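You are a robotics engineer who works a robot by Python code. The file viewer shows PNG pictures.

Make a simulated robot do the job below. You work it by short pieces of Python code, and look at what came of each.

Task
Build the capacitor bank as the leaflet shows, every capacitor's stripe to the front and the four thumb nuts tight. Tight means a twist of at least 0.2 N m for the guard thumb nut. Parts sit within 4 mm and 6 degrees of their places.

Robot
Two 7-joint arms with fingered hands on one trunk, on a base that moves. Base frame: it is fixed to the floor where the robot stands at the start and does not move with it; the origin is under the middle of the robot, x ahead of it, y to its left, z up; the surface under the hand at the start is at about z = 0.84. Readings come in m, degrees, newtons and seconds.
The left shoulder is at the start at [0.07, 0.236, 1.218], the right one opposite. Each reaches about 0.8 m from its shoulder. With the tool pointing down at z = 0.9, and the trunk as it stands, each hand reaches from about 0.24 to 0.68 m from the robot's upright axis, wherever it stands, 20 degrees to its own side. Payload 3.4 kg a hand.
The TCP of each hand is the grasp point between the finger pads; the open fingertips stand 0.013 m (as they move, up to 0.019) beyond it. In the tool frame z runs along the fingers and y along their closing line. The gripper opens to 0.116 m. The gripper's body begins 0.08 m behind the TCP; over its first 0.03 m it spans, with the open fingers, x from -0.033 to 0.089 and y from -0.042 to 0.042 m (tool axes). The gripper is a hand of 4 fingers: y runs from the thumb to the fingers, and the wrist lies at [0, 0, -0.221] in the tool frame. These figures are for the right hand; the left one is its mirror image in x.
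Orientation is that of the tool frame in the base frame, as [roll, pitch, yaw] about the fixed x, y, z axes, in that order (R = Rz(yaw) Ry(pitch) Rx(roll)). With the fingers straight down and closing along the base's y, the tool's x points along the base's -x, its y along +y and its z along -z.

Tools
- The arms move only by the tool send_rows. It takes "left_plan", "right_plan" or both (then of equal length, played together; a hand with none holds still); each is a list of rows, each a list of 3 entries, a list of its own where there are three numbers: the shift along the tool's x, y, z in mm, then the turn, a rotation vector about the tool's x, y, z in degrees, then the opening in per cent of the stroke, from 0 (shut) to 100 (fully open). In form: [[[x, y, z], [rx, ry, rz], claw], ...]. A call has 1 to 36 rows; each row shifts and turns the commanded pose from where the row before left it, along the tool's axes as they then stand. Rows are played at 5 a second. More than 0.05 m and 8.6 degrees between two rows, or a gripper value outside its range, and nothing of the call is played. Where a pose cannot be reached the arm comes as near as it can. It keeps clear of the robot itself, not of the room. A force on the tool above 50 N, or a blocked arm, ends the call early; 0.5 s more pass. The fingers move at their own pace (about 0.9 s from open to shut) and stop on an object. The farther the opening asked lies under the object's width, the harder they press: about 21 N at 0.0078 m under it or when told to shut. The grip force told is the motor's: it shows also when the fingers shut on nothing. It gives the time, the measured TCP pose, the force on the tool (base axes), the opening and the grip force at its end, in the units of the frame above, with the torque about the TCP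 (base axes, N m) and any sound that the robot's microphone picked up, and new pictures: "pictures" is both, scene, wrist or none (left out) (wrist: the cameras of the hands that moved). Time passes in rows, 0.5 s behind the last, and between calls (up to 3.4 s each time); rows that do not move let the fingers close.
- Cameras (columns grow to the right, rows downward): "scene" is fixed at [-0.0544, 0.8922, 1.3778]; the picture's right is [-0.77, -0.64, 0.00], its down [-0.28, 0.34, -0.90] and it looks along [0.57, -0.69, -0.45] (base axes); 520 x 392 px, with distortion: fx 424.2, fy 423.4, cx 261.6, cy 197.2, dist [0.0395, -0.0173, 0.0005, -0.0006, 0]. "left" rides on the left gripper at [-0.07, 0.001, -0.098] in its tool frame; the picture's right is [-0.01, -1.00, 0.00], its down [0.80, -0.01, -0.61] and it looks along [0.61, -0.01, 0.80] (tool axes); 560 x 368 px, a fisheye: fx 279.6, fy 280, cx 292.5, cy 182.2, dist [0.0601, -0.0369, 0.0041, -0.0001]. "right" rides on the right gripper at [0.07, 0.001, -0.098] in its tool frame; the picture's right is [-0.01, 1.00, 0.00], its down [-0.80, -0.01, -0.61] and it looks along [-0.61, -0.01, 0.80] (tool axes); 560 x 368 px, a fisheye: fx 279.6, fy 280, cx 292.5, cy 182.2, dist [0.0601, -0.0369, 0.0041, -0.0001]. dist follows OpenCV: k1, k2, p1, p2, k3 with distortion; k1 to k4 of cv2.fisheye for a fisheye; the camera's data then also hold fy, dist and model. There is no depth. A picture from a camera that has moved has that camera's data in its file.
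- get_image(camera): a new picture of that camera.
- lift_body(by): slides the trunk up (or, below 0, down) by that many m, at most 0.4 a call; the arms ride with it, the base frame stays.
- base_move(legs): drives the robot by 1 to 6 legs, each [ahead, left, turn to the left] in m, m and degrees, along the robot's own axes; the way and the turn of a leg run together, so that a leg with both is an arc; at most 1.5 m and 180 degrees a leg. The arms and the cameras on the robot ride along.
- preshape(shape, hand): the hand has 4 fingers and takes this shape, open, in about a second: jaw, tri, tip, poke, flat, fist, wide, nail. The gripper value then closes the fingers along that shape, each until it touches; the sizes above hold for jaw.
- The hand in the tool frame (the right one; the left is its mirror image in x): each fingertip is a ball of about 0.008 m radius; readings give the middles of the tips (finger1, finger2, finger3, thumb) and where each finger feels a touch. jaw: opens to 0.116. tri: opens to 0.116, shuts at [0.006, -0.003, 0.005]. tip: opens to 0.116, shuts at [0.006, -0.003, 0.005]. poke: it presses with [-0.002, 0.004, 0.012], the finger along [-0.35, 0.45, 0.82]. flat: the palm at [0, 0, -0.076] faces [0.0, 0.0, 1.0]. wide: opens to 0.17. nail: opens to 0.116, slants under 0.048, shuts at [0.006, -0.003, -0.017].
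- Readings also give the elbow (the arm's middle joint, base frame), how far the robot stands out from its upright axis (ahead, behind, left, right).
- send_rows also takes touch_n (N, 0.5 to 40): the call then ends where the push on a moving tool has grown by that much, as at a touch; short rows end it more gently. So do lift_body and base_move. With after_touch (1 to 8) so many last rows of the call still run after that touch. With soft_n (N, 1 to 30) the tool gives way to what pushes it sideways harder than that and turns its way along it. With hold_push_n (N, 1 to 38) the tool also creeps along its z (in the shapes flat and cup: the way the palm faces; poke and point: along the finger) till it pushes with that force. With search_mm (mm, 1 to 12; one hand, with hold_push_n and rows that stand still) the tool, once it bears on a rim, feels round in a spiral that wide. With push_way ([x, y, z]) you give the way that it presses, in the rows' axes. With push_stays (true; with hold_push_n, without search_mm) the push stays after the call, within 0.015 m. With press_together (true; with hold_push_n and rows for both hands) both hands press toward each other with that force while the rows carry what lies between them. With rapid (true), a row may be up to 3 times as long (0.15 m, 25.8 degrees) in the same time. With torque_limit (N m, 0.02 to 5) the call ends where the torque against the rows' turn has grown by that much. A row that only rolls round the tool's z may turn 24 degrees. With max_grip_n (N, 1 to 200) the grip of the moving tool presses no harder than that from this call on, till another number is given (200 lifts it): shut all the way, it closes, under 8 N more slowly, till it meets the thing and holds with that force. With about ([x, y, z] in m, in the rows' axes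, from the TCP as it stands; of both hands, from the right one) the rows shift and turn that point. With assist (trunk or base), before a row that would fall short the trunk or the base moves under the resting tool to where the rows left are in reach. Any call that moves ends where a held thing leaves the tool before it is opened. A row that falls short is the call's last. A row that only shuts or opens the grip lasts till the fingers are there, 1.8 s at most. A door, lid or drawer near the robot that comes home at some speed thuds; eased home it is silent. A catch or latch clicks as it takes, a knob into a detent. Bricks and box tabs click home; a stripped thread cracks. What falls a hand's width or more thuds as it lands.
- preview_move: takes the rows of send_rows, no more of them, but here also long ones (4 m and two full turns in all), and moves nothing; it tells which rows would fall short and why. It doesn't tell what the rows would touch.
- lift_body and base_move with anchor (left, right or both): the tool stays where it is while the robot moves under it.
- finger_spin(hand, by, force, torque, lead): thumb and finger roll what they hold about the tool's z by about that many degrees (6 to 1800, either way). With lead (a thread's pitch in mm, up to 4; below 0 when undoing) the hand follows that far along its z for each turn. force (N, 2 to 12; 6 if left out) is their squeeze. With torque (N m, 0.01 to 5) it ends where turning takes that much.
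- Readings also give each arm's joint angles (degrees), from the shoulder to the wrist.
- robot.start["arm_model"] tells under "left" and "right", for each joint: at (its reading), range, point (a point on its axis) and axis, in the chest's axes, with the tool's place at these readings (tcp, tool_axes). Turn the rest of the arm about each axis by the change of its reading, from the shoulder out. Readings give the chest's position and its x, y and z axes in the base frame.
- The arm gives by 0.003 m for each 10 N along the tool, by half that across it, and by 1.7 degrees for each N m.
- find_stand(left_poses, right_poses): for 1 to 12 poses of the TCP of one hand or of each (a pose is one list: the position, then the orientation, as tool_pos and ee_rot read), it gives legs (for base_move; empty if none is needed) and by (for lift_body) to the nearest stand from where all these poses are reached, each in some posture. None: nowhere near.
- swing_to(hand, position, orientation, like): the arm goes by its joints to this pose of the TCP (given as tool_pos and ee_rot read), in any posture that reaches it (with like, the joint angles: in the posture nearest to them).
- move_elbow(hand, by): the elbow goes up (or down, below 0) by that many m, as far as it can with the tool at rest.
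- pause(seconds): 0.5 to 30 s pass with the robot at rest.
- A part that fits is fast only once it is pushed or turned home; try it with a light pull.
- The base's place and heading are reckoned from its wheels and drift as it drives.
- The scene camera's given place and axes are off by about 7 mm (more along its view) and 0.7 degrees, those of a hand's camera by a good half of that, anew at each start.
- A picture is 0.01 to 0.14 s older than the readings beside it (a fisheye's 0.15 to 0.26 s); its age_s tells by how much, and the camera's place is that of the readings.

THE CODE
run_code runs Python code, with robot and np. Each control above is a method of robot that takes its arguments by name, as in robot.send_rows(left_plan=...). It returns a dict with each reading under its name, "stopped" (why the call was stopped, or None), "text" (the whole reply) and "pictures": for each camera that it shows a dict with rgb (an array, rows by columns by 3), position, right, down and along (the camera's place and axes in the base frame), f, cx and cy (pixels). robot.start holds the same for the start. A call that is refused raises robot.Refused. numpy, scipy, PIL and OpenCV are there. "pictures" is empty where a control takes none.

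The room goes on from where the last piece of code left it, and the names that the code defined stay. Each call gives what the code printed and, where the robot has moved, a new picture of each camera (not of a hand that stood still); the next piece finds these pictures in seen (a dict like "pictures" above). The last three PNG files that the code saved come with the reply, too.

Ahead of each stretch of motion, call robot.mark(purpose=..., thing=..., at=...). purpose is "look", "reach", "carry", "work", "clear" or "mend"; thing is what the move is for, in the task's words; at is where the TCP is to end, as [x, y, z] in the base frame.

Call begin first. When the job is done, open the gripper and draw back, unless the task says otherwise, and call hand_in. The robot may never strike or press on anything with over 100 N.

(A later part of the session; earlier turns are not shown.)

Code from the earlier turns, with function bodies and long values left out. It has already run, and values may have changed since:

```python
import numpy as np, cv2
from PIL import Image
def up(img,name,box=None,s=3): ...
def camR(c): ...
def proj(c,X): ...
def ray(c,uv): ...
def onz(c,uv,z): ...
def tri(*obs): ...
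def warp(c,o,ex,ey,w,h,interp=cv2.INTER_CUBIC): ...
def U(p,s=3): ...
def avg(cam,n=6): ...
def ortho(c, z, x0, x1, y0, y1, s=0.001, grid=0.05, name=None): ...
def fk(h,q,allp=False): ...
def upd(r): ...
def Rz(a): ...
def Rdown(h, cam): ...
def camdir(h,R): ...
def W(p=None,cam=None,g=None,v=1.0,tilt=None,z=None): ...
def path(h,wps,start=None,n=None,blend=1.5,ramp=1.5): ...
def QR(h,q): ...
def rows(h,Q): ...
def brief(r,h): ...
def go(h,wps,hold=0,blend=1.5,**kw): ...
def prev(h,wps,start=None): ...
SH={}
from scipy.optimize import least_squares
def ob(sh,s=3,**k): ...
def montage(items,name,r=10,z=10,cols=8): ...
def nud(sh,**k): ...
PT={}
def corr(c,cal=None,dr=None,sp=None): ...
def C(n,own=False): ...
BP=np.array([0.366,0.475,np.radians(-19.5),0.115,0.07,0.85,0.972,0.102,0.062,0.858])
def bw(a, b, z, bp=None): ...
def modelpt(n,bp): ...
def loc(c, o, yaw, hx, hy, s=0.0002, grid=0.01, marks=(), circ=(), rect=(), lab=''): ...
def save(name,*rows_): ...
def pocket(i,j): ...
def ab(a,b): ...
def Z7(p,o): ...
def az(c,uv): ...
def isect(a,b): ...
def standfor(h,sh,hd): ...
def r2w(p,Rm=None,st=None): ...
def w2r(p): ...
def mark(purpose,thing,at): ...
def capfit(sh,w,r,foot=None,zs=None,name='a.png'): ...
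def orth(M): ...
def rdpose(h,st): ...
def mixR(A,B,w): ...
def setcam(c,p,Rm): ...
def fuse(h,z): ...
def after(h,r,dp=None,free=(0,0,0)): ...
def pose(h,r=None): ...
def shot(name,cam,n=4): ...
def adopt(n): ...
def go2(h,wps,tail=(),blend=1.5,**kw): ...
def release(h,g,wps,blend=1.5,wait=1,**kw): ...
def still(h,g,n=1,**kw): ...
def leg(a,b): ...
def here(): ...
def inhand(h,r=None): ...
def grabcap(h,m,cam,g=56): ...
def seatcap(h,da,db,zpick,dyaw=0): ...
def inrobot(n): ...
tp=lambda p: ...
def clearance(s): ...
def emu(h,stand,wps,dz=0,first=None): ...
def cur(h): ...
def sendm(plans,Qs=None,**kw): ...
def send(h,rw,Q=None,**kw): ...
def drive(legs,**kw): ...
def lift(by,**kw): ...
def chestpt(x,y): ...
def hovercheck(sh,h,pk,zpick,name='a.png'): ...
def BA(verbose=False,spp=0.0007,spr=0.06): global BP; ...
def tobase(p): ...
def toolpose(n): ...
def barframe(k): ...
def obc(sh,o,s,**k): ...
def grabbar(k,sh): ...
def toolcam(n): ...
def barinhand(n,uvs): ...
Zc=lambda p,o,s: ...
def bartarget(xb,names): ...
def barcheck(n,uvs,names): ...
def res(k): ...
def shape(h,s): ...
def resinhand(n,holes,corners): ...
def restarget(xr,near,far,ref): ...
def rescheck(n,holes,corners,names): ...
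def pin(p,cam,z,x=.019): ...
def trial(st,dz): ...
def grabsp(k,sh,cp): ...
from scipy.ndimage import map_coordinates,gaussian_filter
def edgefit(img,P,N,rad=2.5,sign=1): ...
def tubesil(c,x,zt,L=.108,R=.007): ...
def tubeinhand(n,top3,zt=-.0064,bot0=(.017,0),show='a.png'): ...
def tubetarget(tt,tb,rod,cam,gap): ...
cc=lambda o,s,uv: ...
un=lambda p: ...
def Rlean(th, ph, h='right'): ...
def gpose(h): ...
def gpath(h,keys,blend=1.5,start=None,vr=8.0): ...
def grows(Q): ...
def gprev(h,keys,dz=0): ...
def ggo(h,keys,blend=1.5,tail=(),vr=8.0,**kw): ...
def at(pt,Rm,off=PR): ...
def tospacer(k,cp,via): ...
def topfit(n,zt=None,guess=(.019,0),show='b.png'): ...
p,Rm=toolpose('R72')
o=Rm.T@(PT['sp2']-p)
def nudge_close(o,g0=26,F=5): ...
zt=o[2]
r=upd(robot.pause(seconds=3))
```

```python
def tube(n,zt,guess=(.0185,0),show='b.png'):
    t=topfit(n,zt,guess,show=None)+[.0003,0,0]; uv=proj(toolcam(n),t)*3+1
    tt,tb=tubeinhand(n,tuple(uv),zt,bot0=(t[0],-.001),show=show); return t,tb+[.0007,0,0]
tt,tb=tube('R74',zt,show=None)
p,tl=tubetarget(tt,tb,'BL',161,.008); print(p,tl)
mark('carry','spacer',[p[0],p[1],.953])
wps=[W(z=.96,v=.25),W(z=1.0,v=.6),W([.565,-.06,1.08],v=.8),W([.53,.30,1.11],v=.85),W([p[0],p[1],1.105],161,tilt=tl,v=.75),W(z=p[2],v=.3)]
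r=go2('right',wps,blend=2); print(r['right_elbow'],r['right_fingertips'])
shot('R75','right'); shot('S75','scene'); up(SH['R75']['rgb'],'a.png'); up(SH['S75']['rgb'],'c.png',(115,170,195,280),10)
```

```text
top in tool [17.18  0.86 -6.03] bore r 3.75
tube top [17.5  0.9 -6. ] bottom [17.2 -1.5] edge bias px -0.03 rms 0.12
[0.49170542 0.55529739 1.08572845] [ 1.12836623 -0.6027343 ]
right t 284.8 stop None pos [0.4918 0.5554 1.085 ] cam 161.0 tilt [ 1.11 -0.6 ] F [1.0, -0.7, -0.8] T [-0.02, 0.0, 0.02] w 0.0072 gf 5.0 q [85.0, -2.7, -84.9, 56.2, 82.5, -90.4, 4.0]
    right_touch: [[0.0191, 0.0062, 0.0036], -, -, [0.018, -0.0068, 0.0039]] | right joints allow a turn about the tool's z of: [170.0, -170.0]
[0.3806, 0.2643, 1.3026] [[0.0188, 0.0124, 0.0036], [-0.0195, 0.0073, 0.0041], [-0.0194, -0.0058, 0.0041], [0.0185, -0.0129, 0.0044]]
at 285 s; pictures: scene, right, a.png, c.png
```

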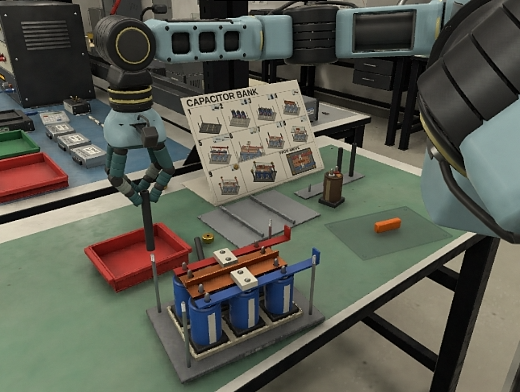

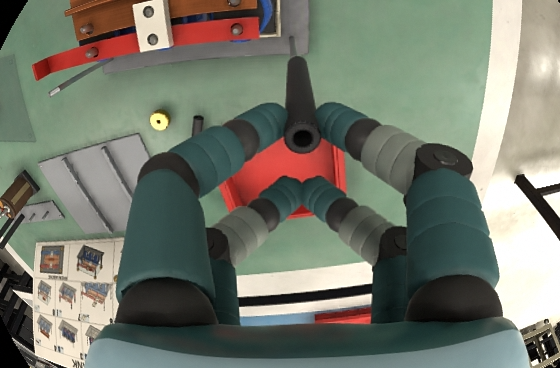

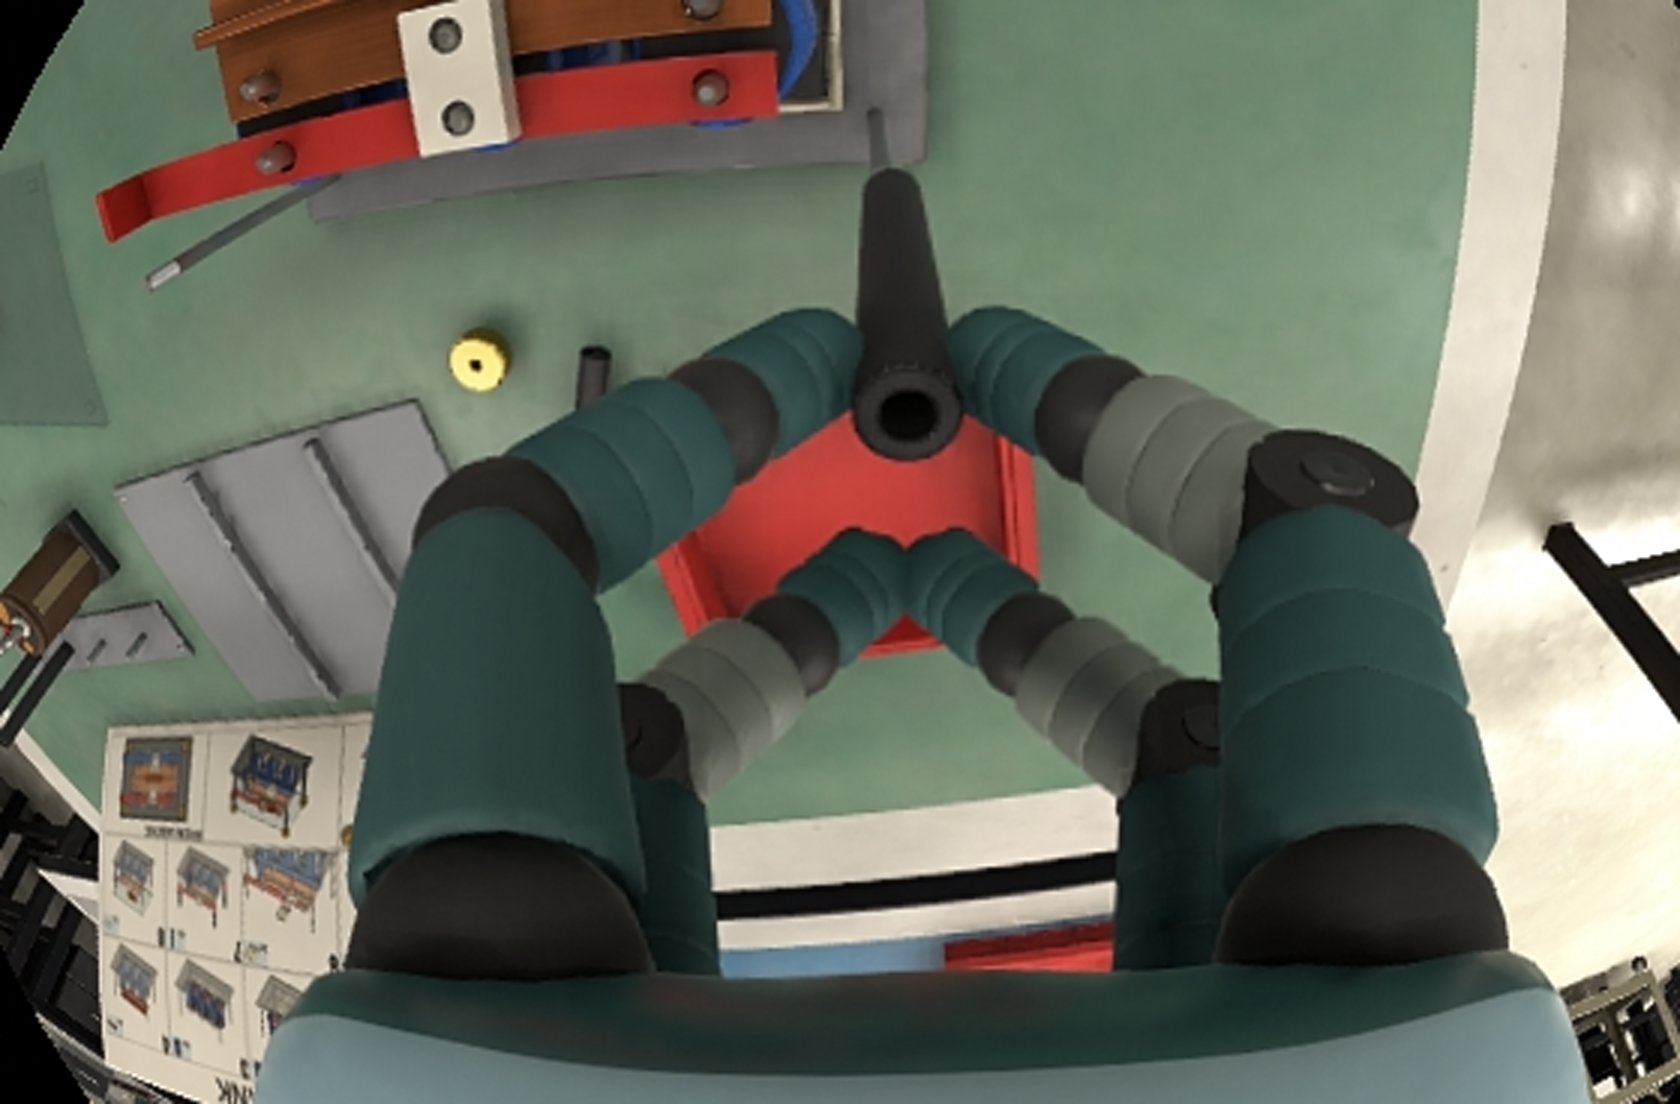

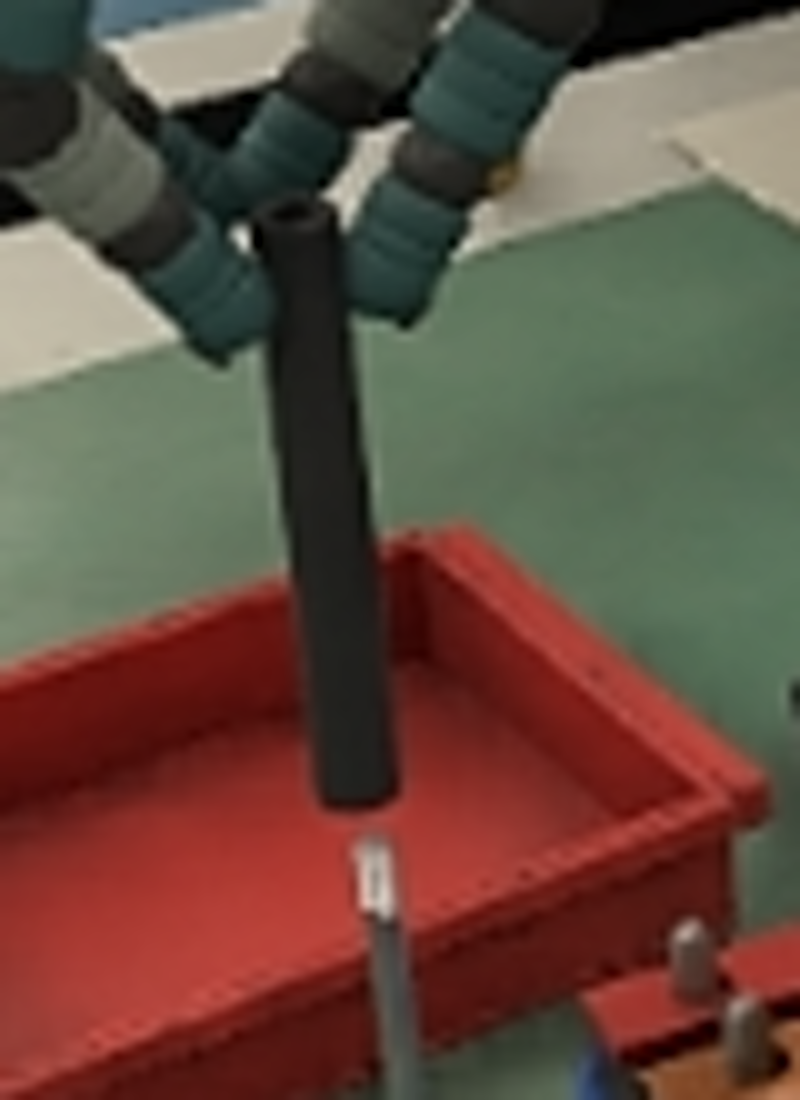

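```python
ob('R75',s=3,P3r=(264,162),P3w=(250,91),P2r=(455,120),P2w=(442,37),P1r=(708,92),rtBR=(151,286),n1=(476,365),rbBL=(875,115))
BA(); adopt('R75')
def tubecheck(n,sn,rod,zt,guess=(.0185,0)):
    tt,tb=tube(n,zt,guess); p,Rm=toolpose(n); T_,B_=p+Rm@tt,p+Rm@tb; rt=modelpt('rt'+rod,BP)
    print('bottom - tip',((B_-rt)*1000).round(1),'top - tip',((T_-rt)*1000).round(1))
    s=C(sn); uv=proj(s,rt); x0,y0,S=int(uv[0])-20,int(uv[1])-35,14
    im=cv2.resize(SH[sn]['rgb'][y0:y0+60,x0:x0+40],None,fx=S,fy=S,interpolation=cv2.INTER_CUBIC)
    a=np.linspace(0,2*np.pi,24); cs=np.c_[np.cos(a),np.sin(a),0*a]
    for q in np.vstack([proj(s,B_+.007*cs),proj(s,B_+(T_-B_)*.3+.007*cs),proj(s,rt+.002*cs),proj(s,rt-[0,0,.02]+.003*cs)]): cv2.circle(im,tuple(int(round(v)) for v in (q-[x0,y0]+.5)*S-.5),1,(0,255,255),-1)
    Image.fromarray(im).save('c.png'); return B_-rt,T_-rt
eb,et=tubecheck('R75','S75','BL',zt)
```

```text
rms px 0.34 big []
right [-3.5  2.5  1.7] [-0.19 -0.09 -0.01] BP [0.3718 0.4755] -18.98 [0.1151 0.0699 0.8513 0.9757 0.1031 0.0668 0.8581] stand [-0.5   1.34  0.07]
{'R71': [-0.11, 0.31, 0.33, -0.01, 0.0, -0.01], 'R72': [0.7, -1.17, 0.51, -0.05, 0.02, 0.01], 'R75': [-0.01, 0.52, 0.44, 0.02, 0.01, -0.01]}
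top in tool [16.91  0.17 -6.03] bore r 3.67
tube top [17.2  0.2 -6. ] bottom [17.9 -0.6] edge bias px -0.07 rms 0.19
bottom - tip [-0.1  1.6  7.5] top - tip [ 4.000e-01 -1.000e-01  1.155e+02]
at 285 s; pictures: b.png, c.png
```

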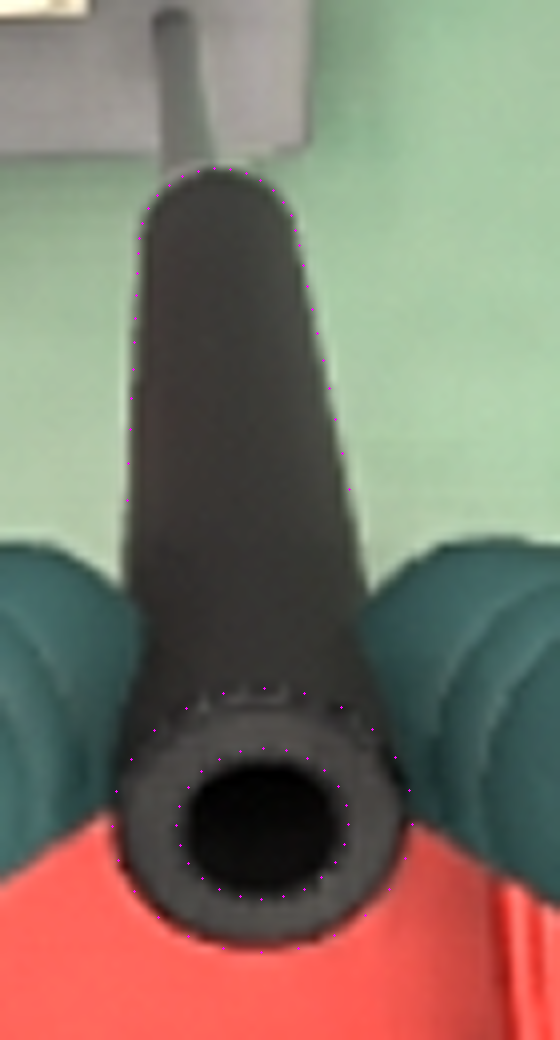

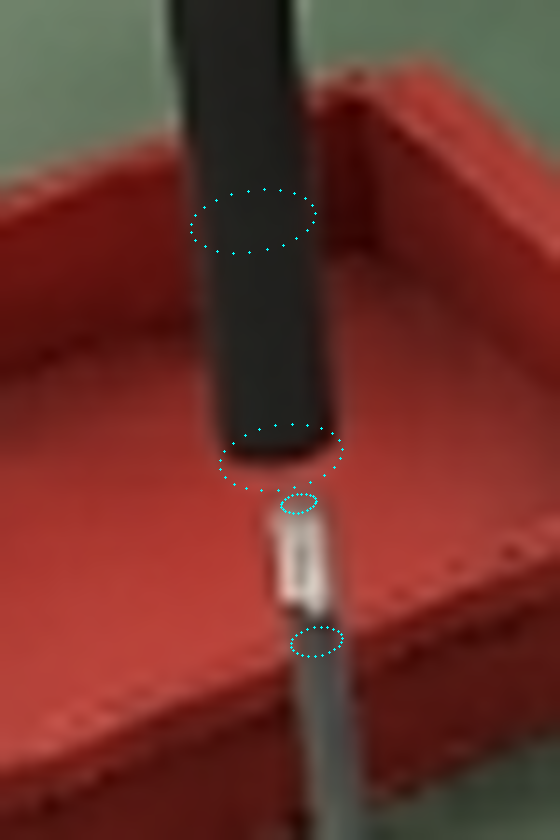

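```python
def tubedown(n,rod,cam,zt,guess=(.0185,0)):
    tt,tb=tube(n,zt,guess,show=None); p,tl=tubetarget(tt,tb,rod,cam,.003); print(p,tl)
    r=go2('right',[W(p,cam,tilt=tl,v=.1),W(z=p[2]-.014,v=.08),W(z=.962,v=.2),W(z=.945,v=.09)],blend=.6,touch_n=2.5); print(r['right_fingertips']); return r
r=tubedown('R75','BL',161,zt)
shot('R76','right'); shot('S76','scene'); up(SH['R76']['rgb'],'a.png'); up(SH['S76']['rgb'],'c.png',(115,220,215,330),9)
```

```text
top in tool [16.91  0.17 -6.03] bore r 3.67
tube top [17.2  0.2 -6. ] bottom [17.9 -0.6] edge bias px -0.07 rms 0.19
[0.4917073  0.5558605  1.08087892] [ 0.13605744 -0.83303955]
right t 291.6 stop stopped in row 21 (right hand): the force on the tool changed by as much as was asked; the commanded pose now lies on the row's line, as far along as the tool got pos [0.4916 0.5559 0.9494] cam 160.9 tilt [ 0.14 -0.73] F [1.0, -1.1, 1.0] T [0.02, 0.03, -0.01] w 0.0076 gf 5.0 q [72.1, -9.3, -91.2, 41.4, 76.4, -77.6, -2.2]
    right_touch: [[0.0197, 0.0061, 0.0043], -, -, [0.0176, -0.0077, 0.0039]] | right joints allow a turn about the tool's z of: [170.0, -170.0] | stopped in row 21 (right hand): the force on the tool changed by as much as was asked; the commanded pose now lies on the row's line, as far along as the tool got
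[[0.0188, 0.0124, 0.0036], [-0.0195, 0.0073, 0.0041], [-0.0194, -0.0058, 0.0041], [0.0185, -0.0129, 0.0044]]
at 292 s; pictures: scene, right, a.png, c.png
```

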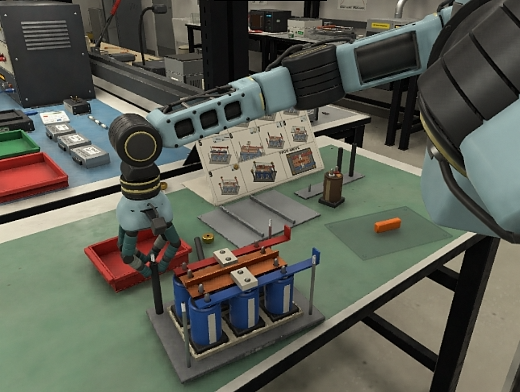

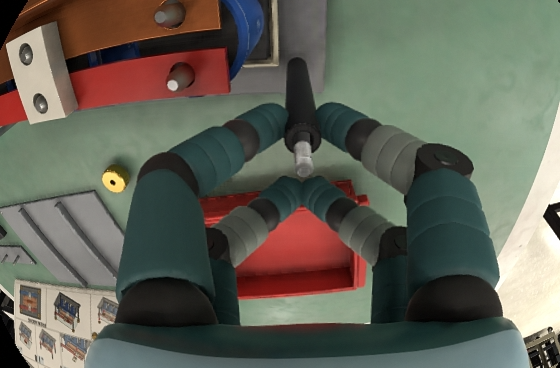

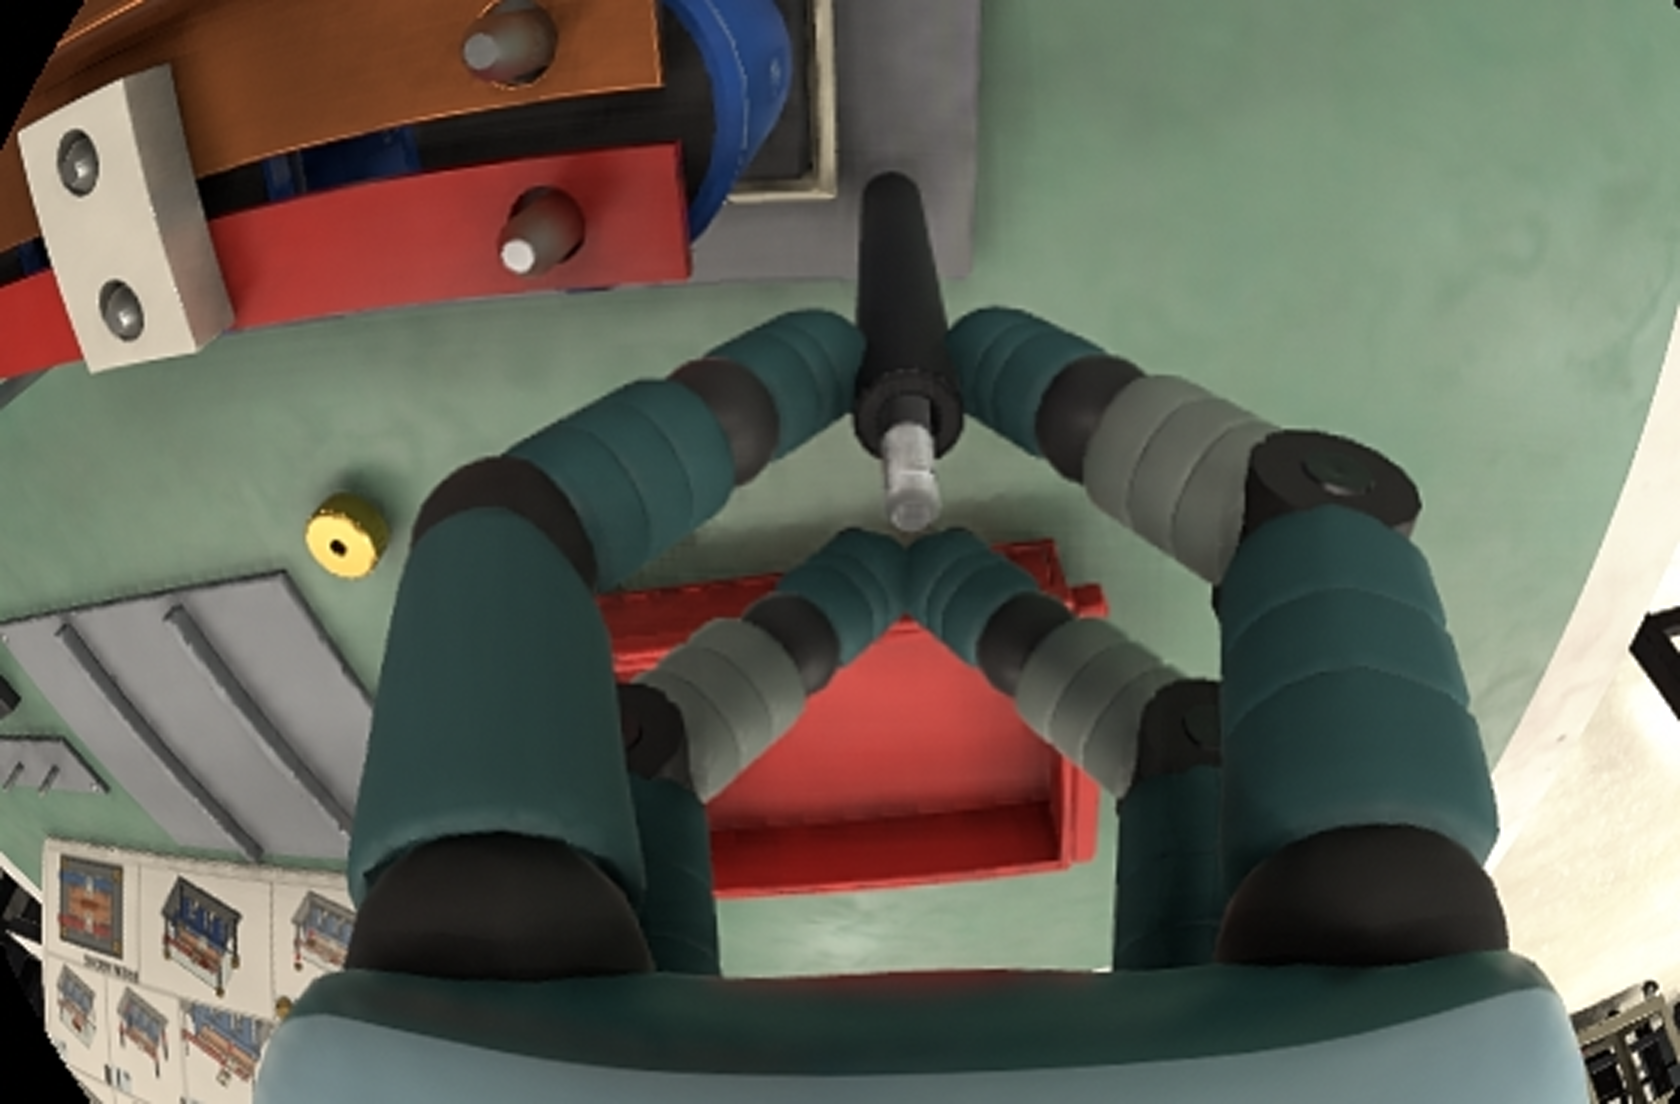

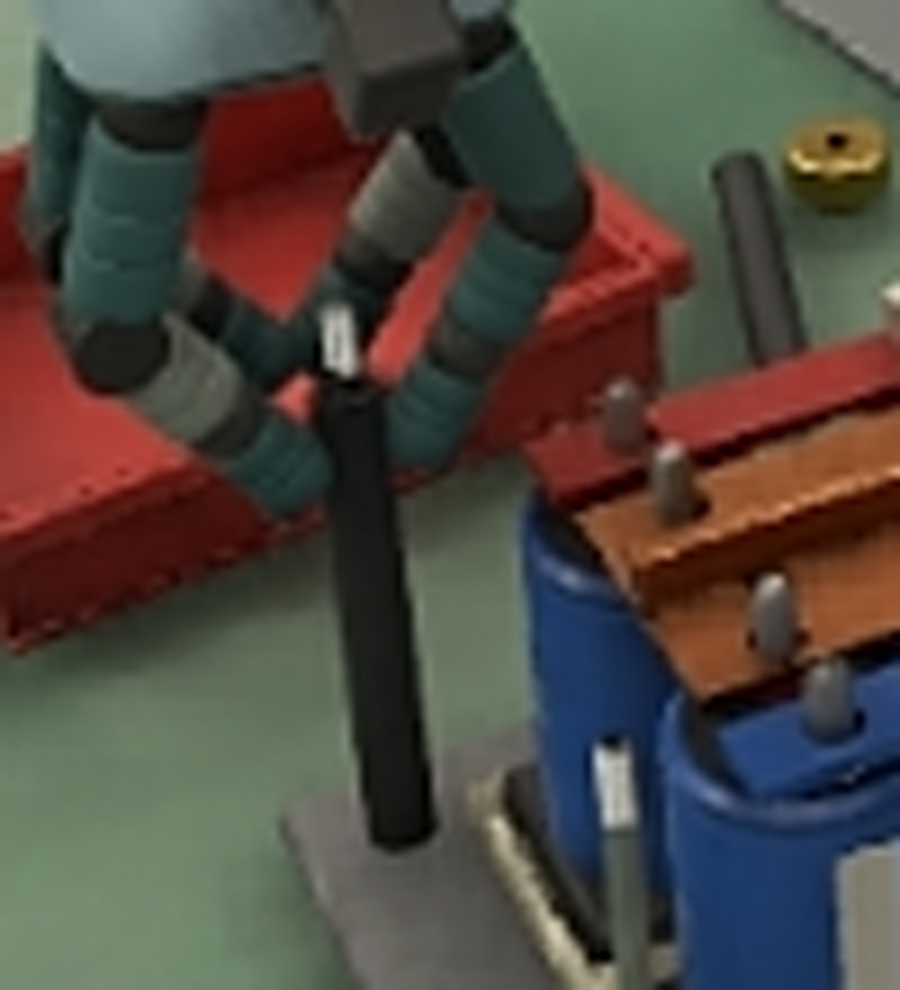

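```python
c=cur('right'); mark('clear','spacer',[c[0],c[1],1.0])
r=release('right',26,[W(z=1.0,v=.6,tilt=(0,0))],blend=1)
r=tospacer('sp3',161,[W([.50,.45,1.035],161,26),W([.555,-.08,1.02],161,26)])
shot('R77','right'); up(SH['R77']['rgb'],'a.png'); t=topfit('R77')
```

```text
right t 293.9 stop None pos [0.4915 0.556  0.9999] cam 160.9 tilt [-0.05 -0.05] F [-0.1, 0.0, -0.8] T [0.01, 0.02, 0.0] w 0.0306 gf 0.0 q [76.5, -6.4, -88.1, 48.4, 77.4, -83.7, 0.7]
    right joints allow a turn about the tool's z of: [170.0, -170.0]
right t 299.2 stop None pos [ 0.5591 -0.1586  0.945 ] cam 160.9 tilt [-0.02 -0.06] F [0.2, 0.9, 0.5] T [0.0, -0.04, -0.01] w 0.0306 gf 0.0 q [61.3, 75.7, -86.5, 50.7, 100.4, -66.7, -81.9]
    right joints allow a turn about the tool's z of: [250.0, -90.0]
top in tool [20.73  0.48 -5.93] bore r 3.64
at 299 s; pictures: scene, right, a.png, b.png
```

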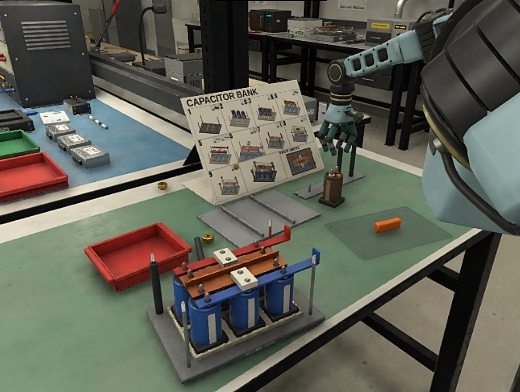

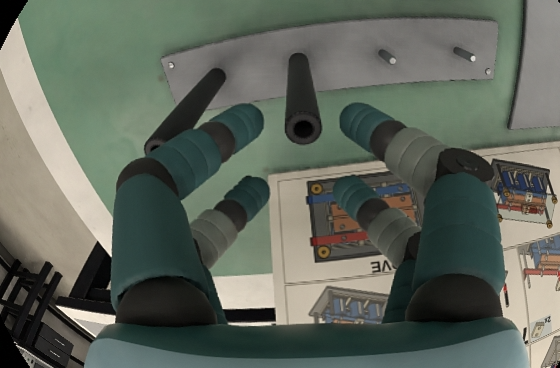

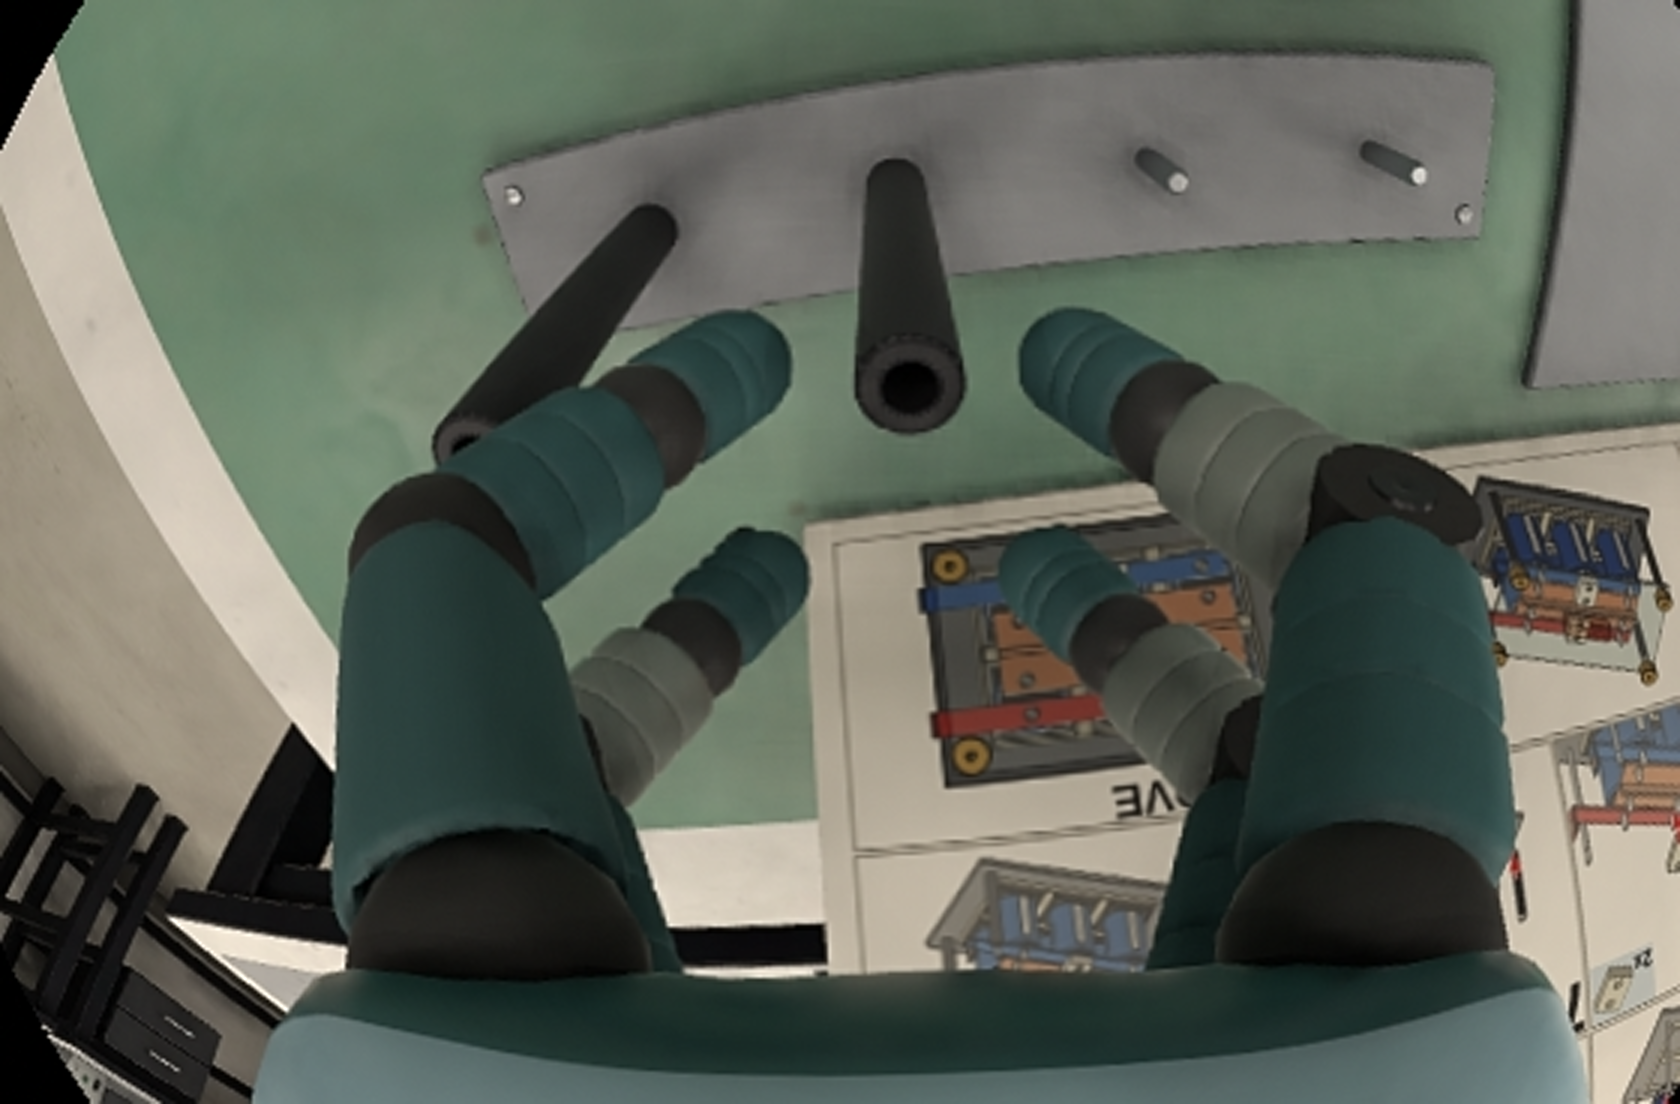

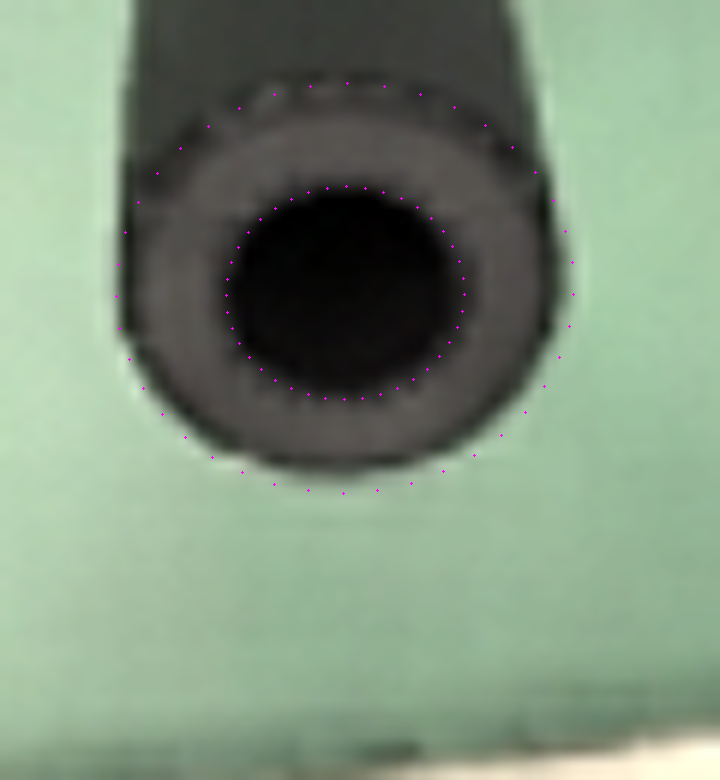

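```python
ob('R77',s=3,sp3=(910,383),scr2=(1464,214),scr3=(514,196))
BA(); adopt('R77'); p,Rm=toolpose('R77'); o=Rm.T@(PT['sp3']-p); print('in tool',(o*1000).round(2)); zt=o[2]
r=nudge_close(o-[.0011,0,0]); print(r['right_fingertips'])
shot('R78','right'); tt,tb=tube('R78',zt)
```

```text
rms px 0.34 big []
right [-3.4  2.5  1.7] [-0.19 -0.09 -0.  ] BP [0.3719 0.4755] -18.98 [0.1151 0.0699 0.8513 0.9757 0.1031 0.0668 0.8581] stand [-0.4   1.1   0.08]
{'R72': [0.52, -1.04, 0.45, -0.04, 0.02, 0.01], 'R75': [-0.06, 0.61, 0.42, 0.02, 0.01, -0.01], 'R77': [0.73, -0.61, 0.51, -0.03, 0.01, 0.02]}
in tool [21.09  0.42 -5.48]
nudge [0.99 0.42 0.  ]
right t 301.9 stop None pos [ 0.5594 -0.1588  0.9454] cam 160.9 tilt [-0.02 -0.07] F [0.4, 0.7, 0.7] T [-0.01, -0.02, -0.04] w 0.007 gf 5.5 q [61.3, 75.9, -86.4, 51.2, 100.3, -66.7, -81.6]
    right_mean force: [0.21, 0.12, 0.11] | right_touch: [[0.0191, 0.006, 0.0049], -, -, [0.0179, -0.0082, 0.0046]] | right joints allow a turn about the tool's z of: [250.0, -90.0]
[[0.0195, 0.0126, 0.0052], [-0.0194, 0.0062, 0.0045], [-0.0191, -0.0075, 0.0048], [0.0179, -0.0145, 0.0049]]
top in tool [18.86 -0.06 -5.48] bore r 3.73
tube top [19.2 -0.1 -5.5] bottom [18.3 -1.5] edge bias px -0.02 rms 0.17
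at 302 s; pictures: scene, right, b.png
```

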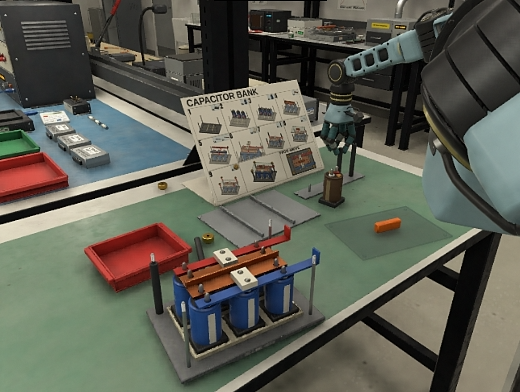

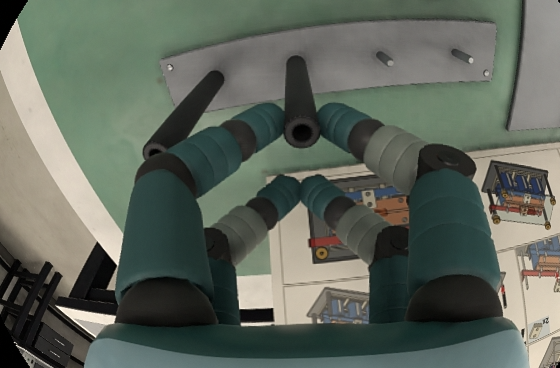

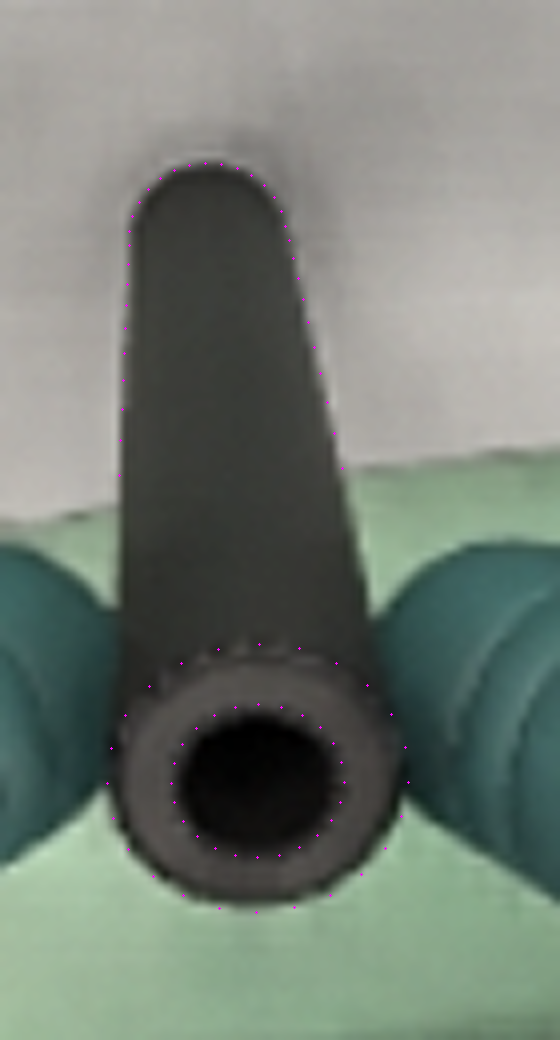

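```python
p,tl=tubetarget(tt,tb,'FL',161,.006); print(p,tl)
mark('carry','spacer',[p[0],p[1],.95])
wps=[W(z=.96,v=.25),W(z=1.0,v=.6),W([.555,-.12,1.08],v=.8),W([.48,.30,1.11],v=.9),W([p[0],p[1],1.105],161,tilt=tl,v=.8),W(z=p[2],v=.3)]
prev('right',wps+[W(z=.945)])
r=go2('right',wps,blend=2,tail=[0]); print(r['right_elbow'],r['right_fingertips'])
shot('R79','right'); shot('S79','scene'); up(SH['R79']['rgb'],'a.png')
```

```text
[0.36130894 0.60095276 1.08417164] [ 0.74764106 -0.16112429]
31 rows: every row is in reach
right fingertips at the last pose, as now bent (base frame): [[0.345, 0.619, 0.941], [0.379, 0.6, 0.941], [0.375, 0.587, 0.94], [0.337, 0.592, 0.94]]
right t 308.9 stop None pos [0.3602 0.6015 1.085 ] cam 161.1 tilt [ 0.78 -0.2 ] F [0.3, 0.3, 0.4] T [-0.02, 0.0, 0.01] w 0.0073 gf 5.2 q [84.4, -9.5, -86.8, 71.9, 83.0, -91.2, 26.3]
    right_touch: [[0.0184, 0.0063, 0.0041], -, -, [0.0173, -0.0072, 0.0039]] | right joints allow a turn about the tool's z of: [150.0, -190.0]
[0.3654, 0.2899, 1.3016] [[0.0191, 0.0127, 0.0042], [-0.0193, 0.0053, 0.0049], [-0.0187, -0.0071, 0.0034], [0.0176, -0.013, 0.0042]]
at 309 s; pictures: scene, right, a.png
```

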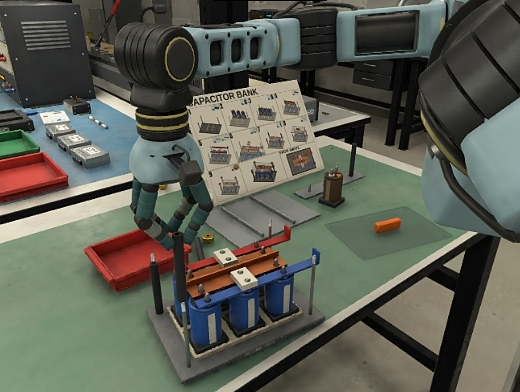

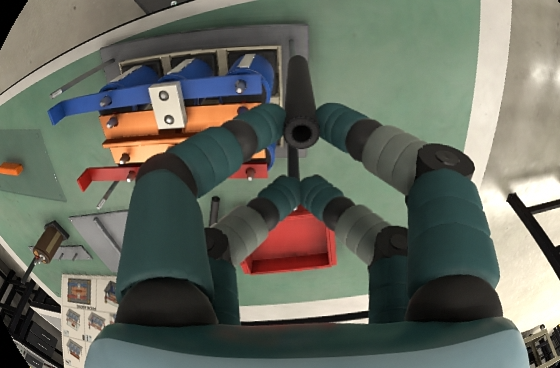

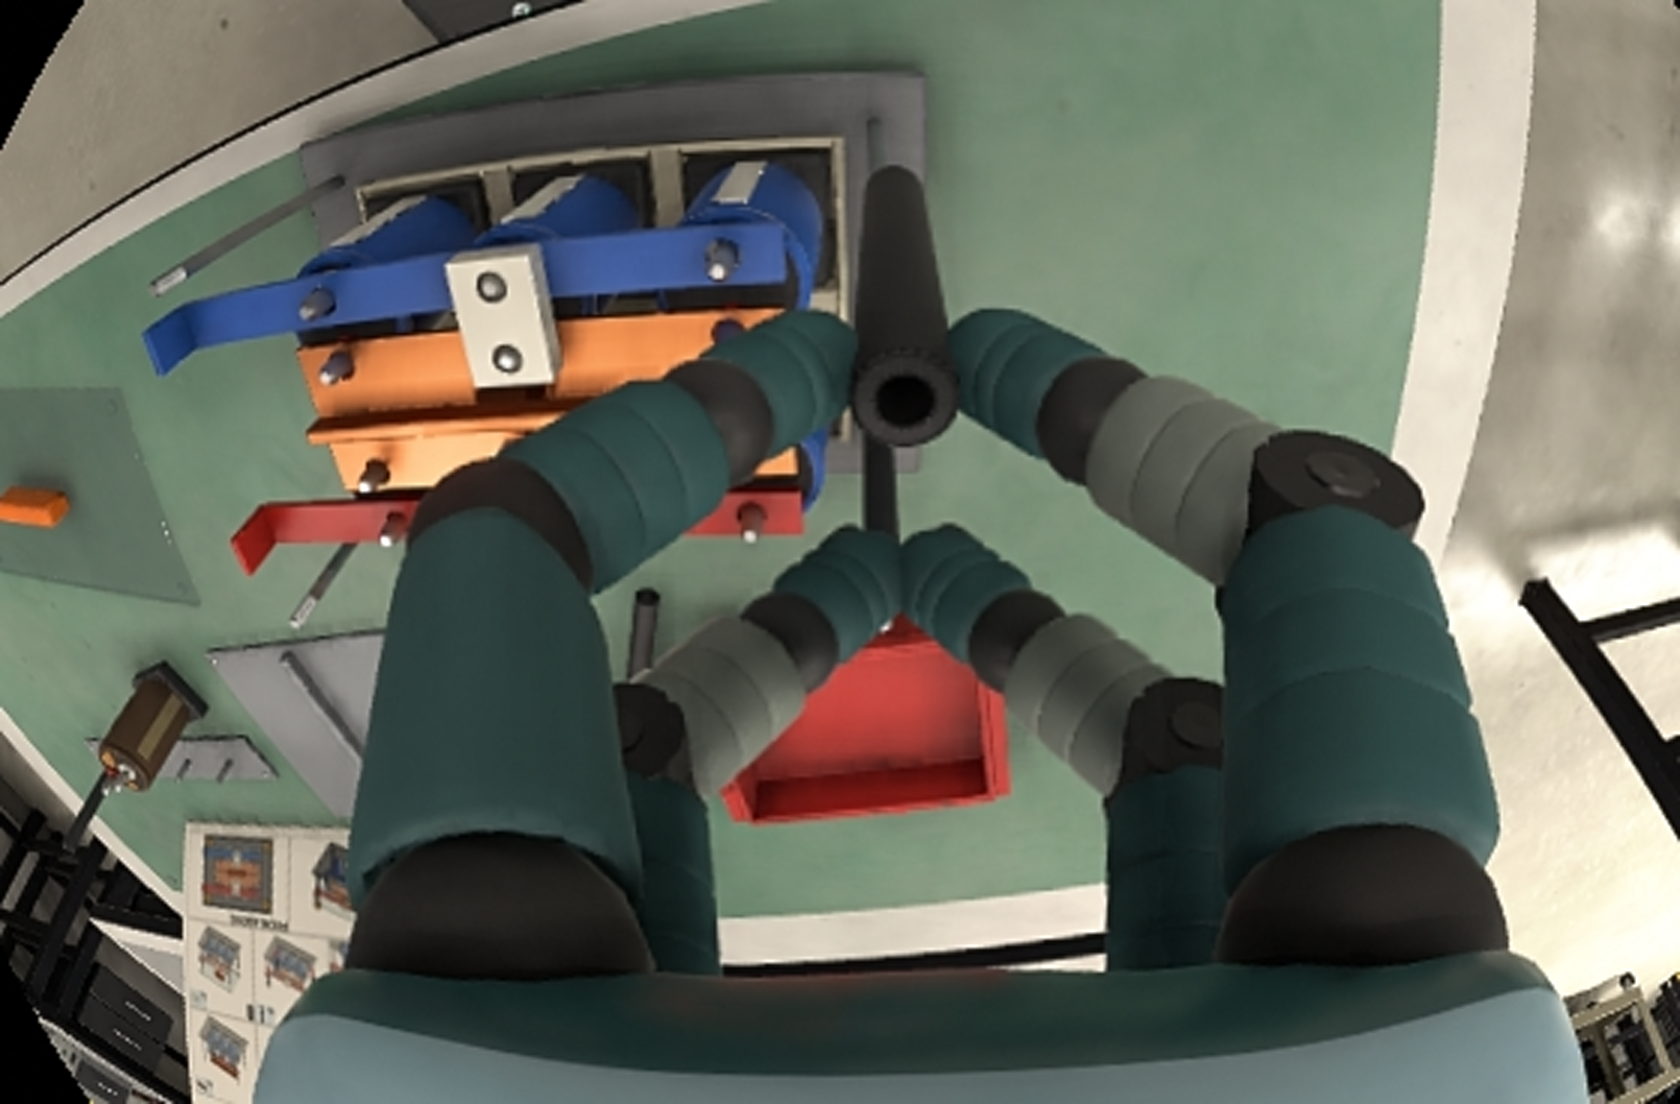

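```python
ob('R79',s=3,P6w=(718,271),P4w=(307,311),P4r=(327,376),P3w=(366,486),P3r=(387,540),P1r=(750,537),P5w=(491,289),P5r=(505,361),rtFR=(155,291),rtBR=(296,623),rbFL=(874,123))
BA(); adopt('R79')
eb,et=tubecheck('R79','S79','FL',zt)
```

```text
rms px 0.34 big []
right [-3.4  2.5  1.7] [-0.19 -0.1   0.  ] BP [0.3719 0.4754] -18.97 [0.115  0.0699 0.8513 0.9757 0.103  0.0668 0.8581] stand [-0.87  1.16  0.11]
{'R75': [0.4, 0.26, 0.35, 0.01, -0.0, -0.01], 'R77': [0.83, -0.76, 0.59, -0.03, 0.01, 0.02], 'R79': [-1.72, 1.23, 0.56, 0.02, 0.05, -0.04]}
top in tool [18.71 -0.26 -5.48] bore r 3.66
tube top [19.  -0.3 -5.5] bottom [18.5 -0.2] edge bias px -0.13 rms 0.16
bottom - tip [-3.5  3.7  7.3] top - tip [ -3.7   1.9 115.3]
at 309 s; pictures: b.png, c.png
```

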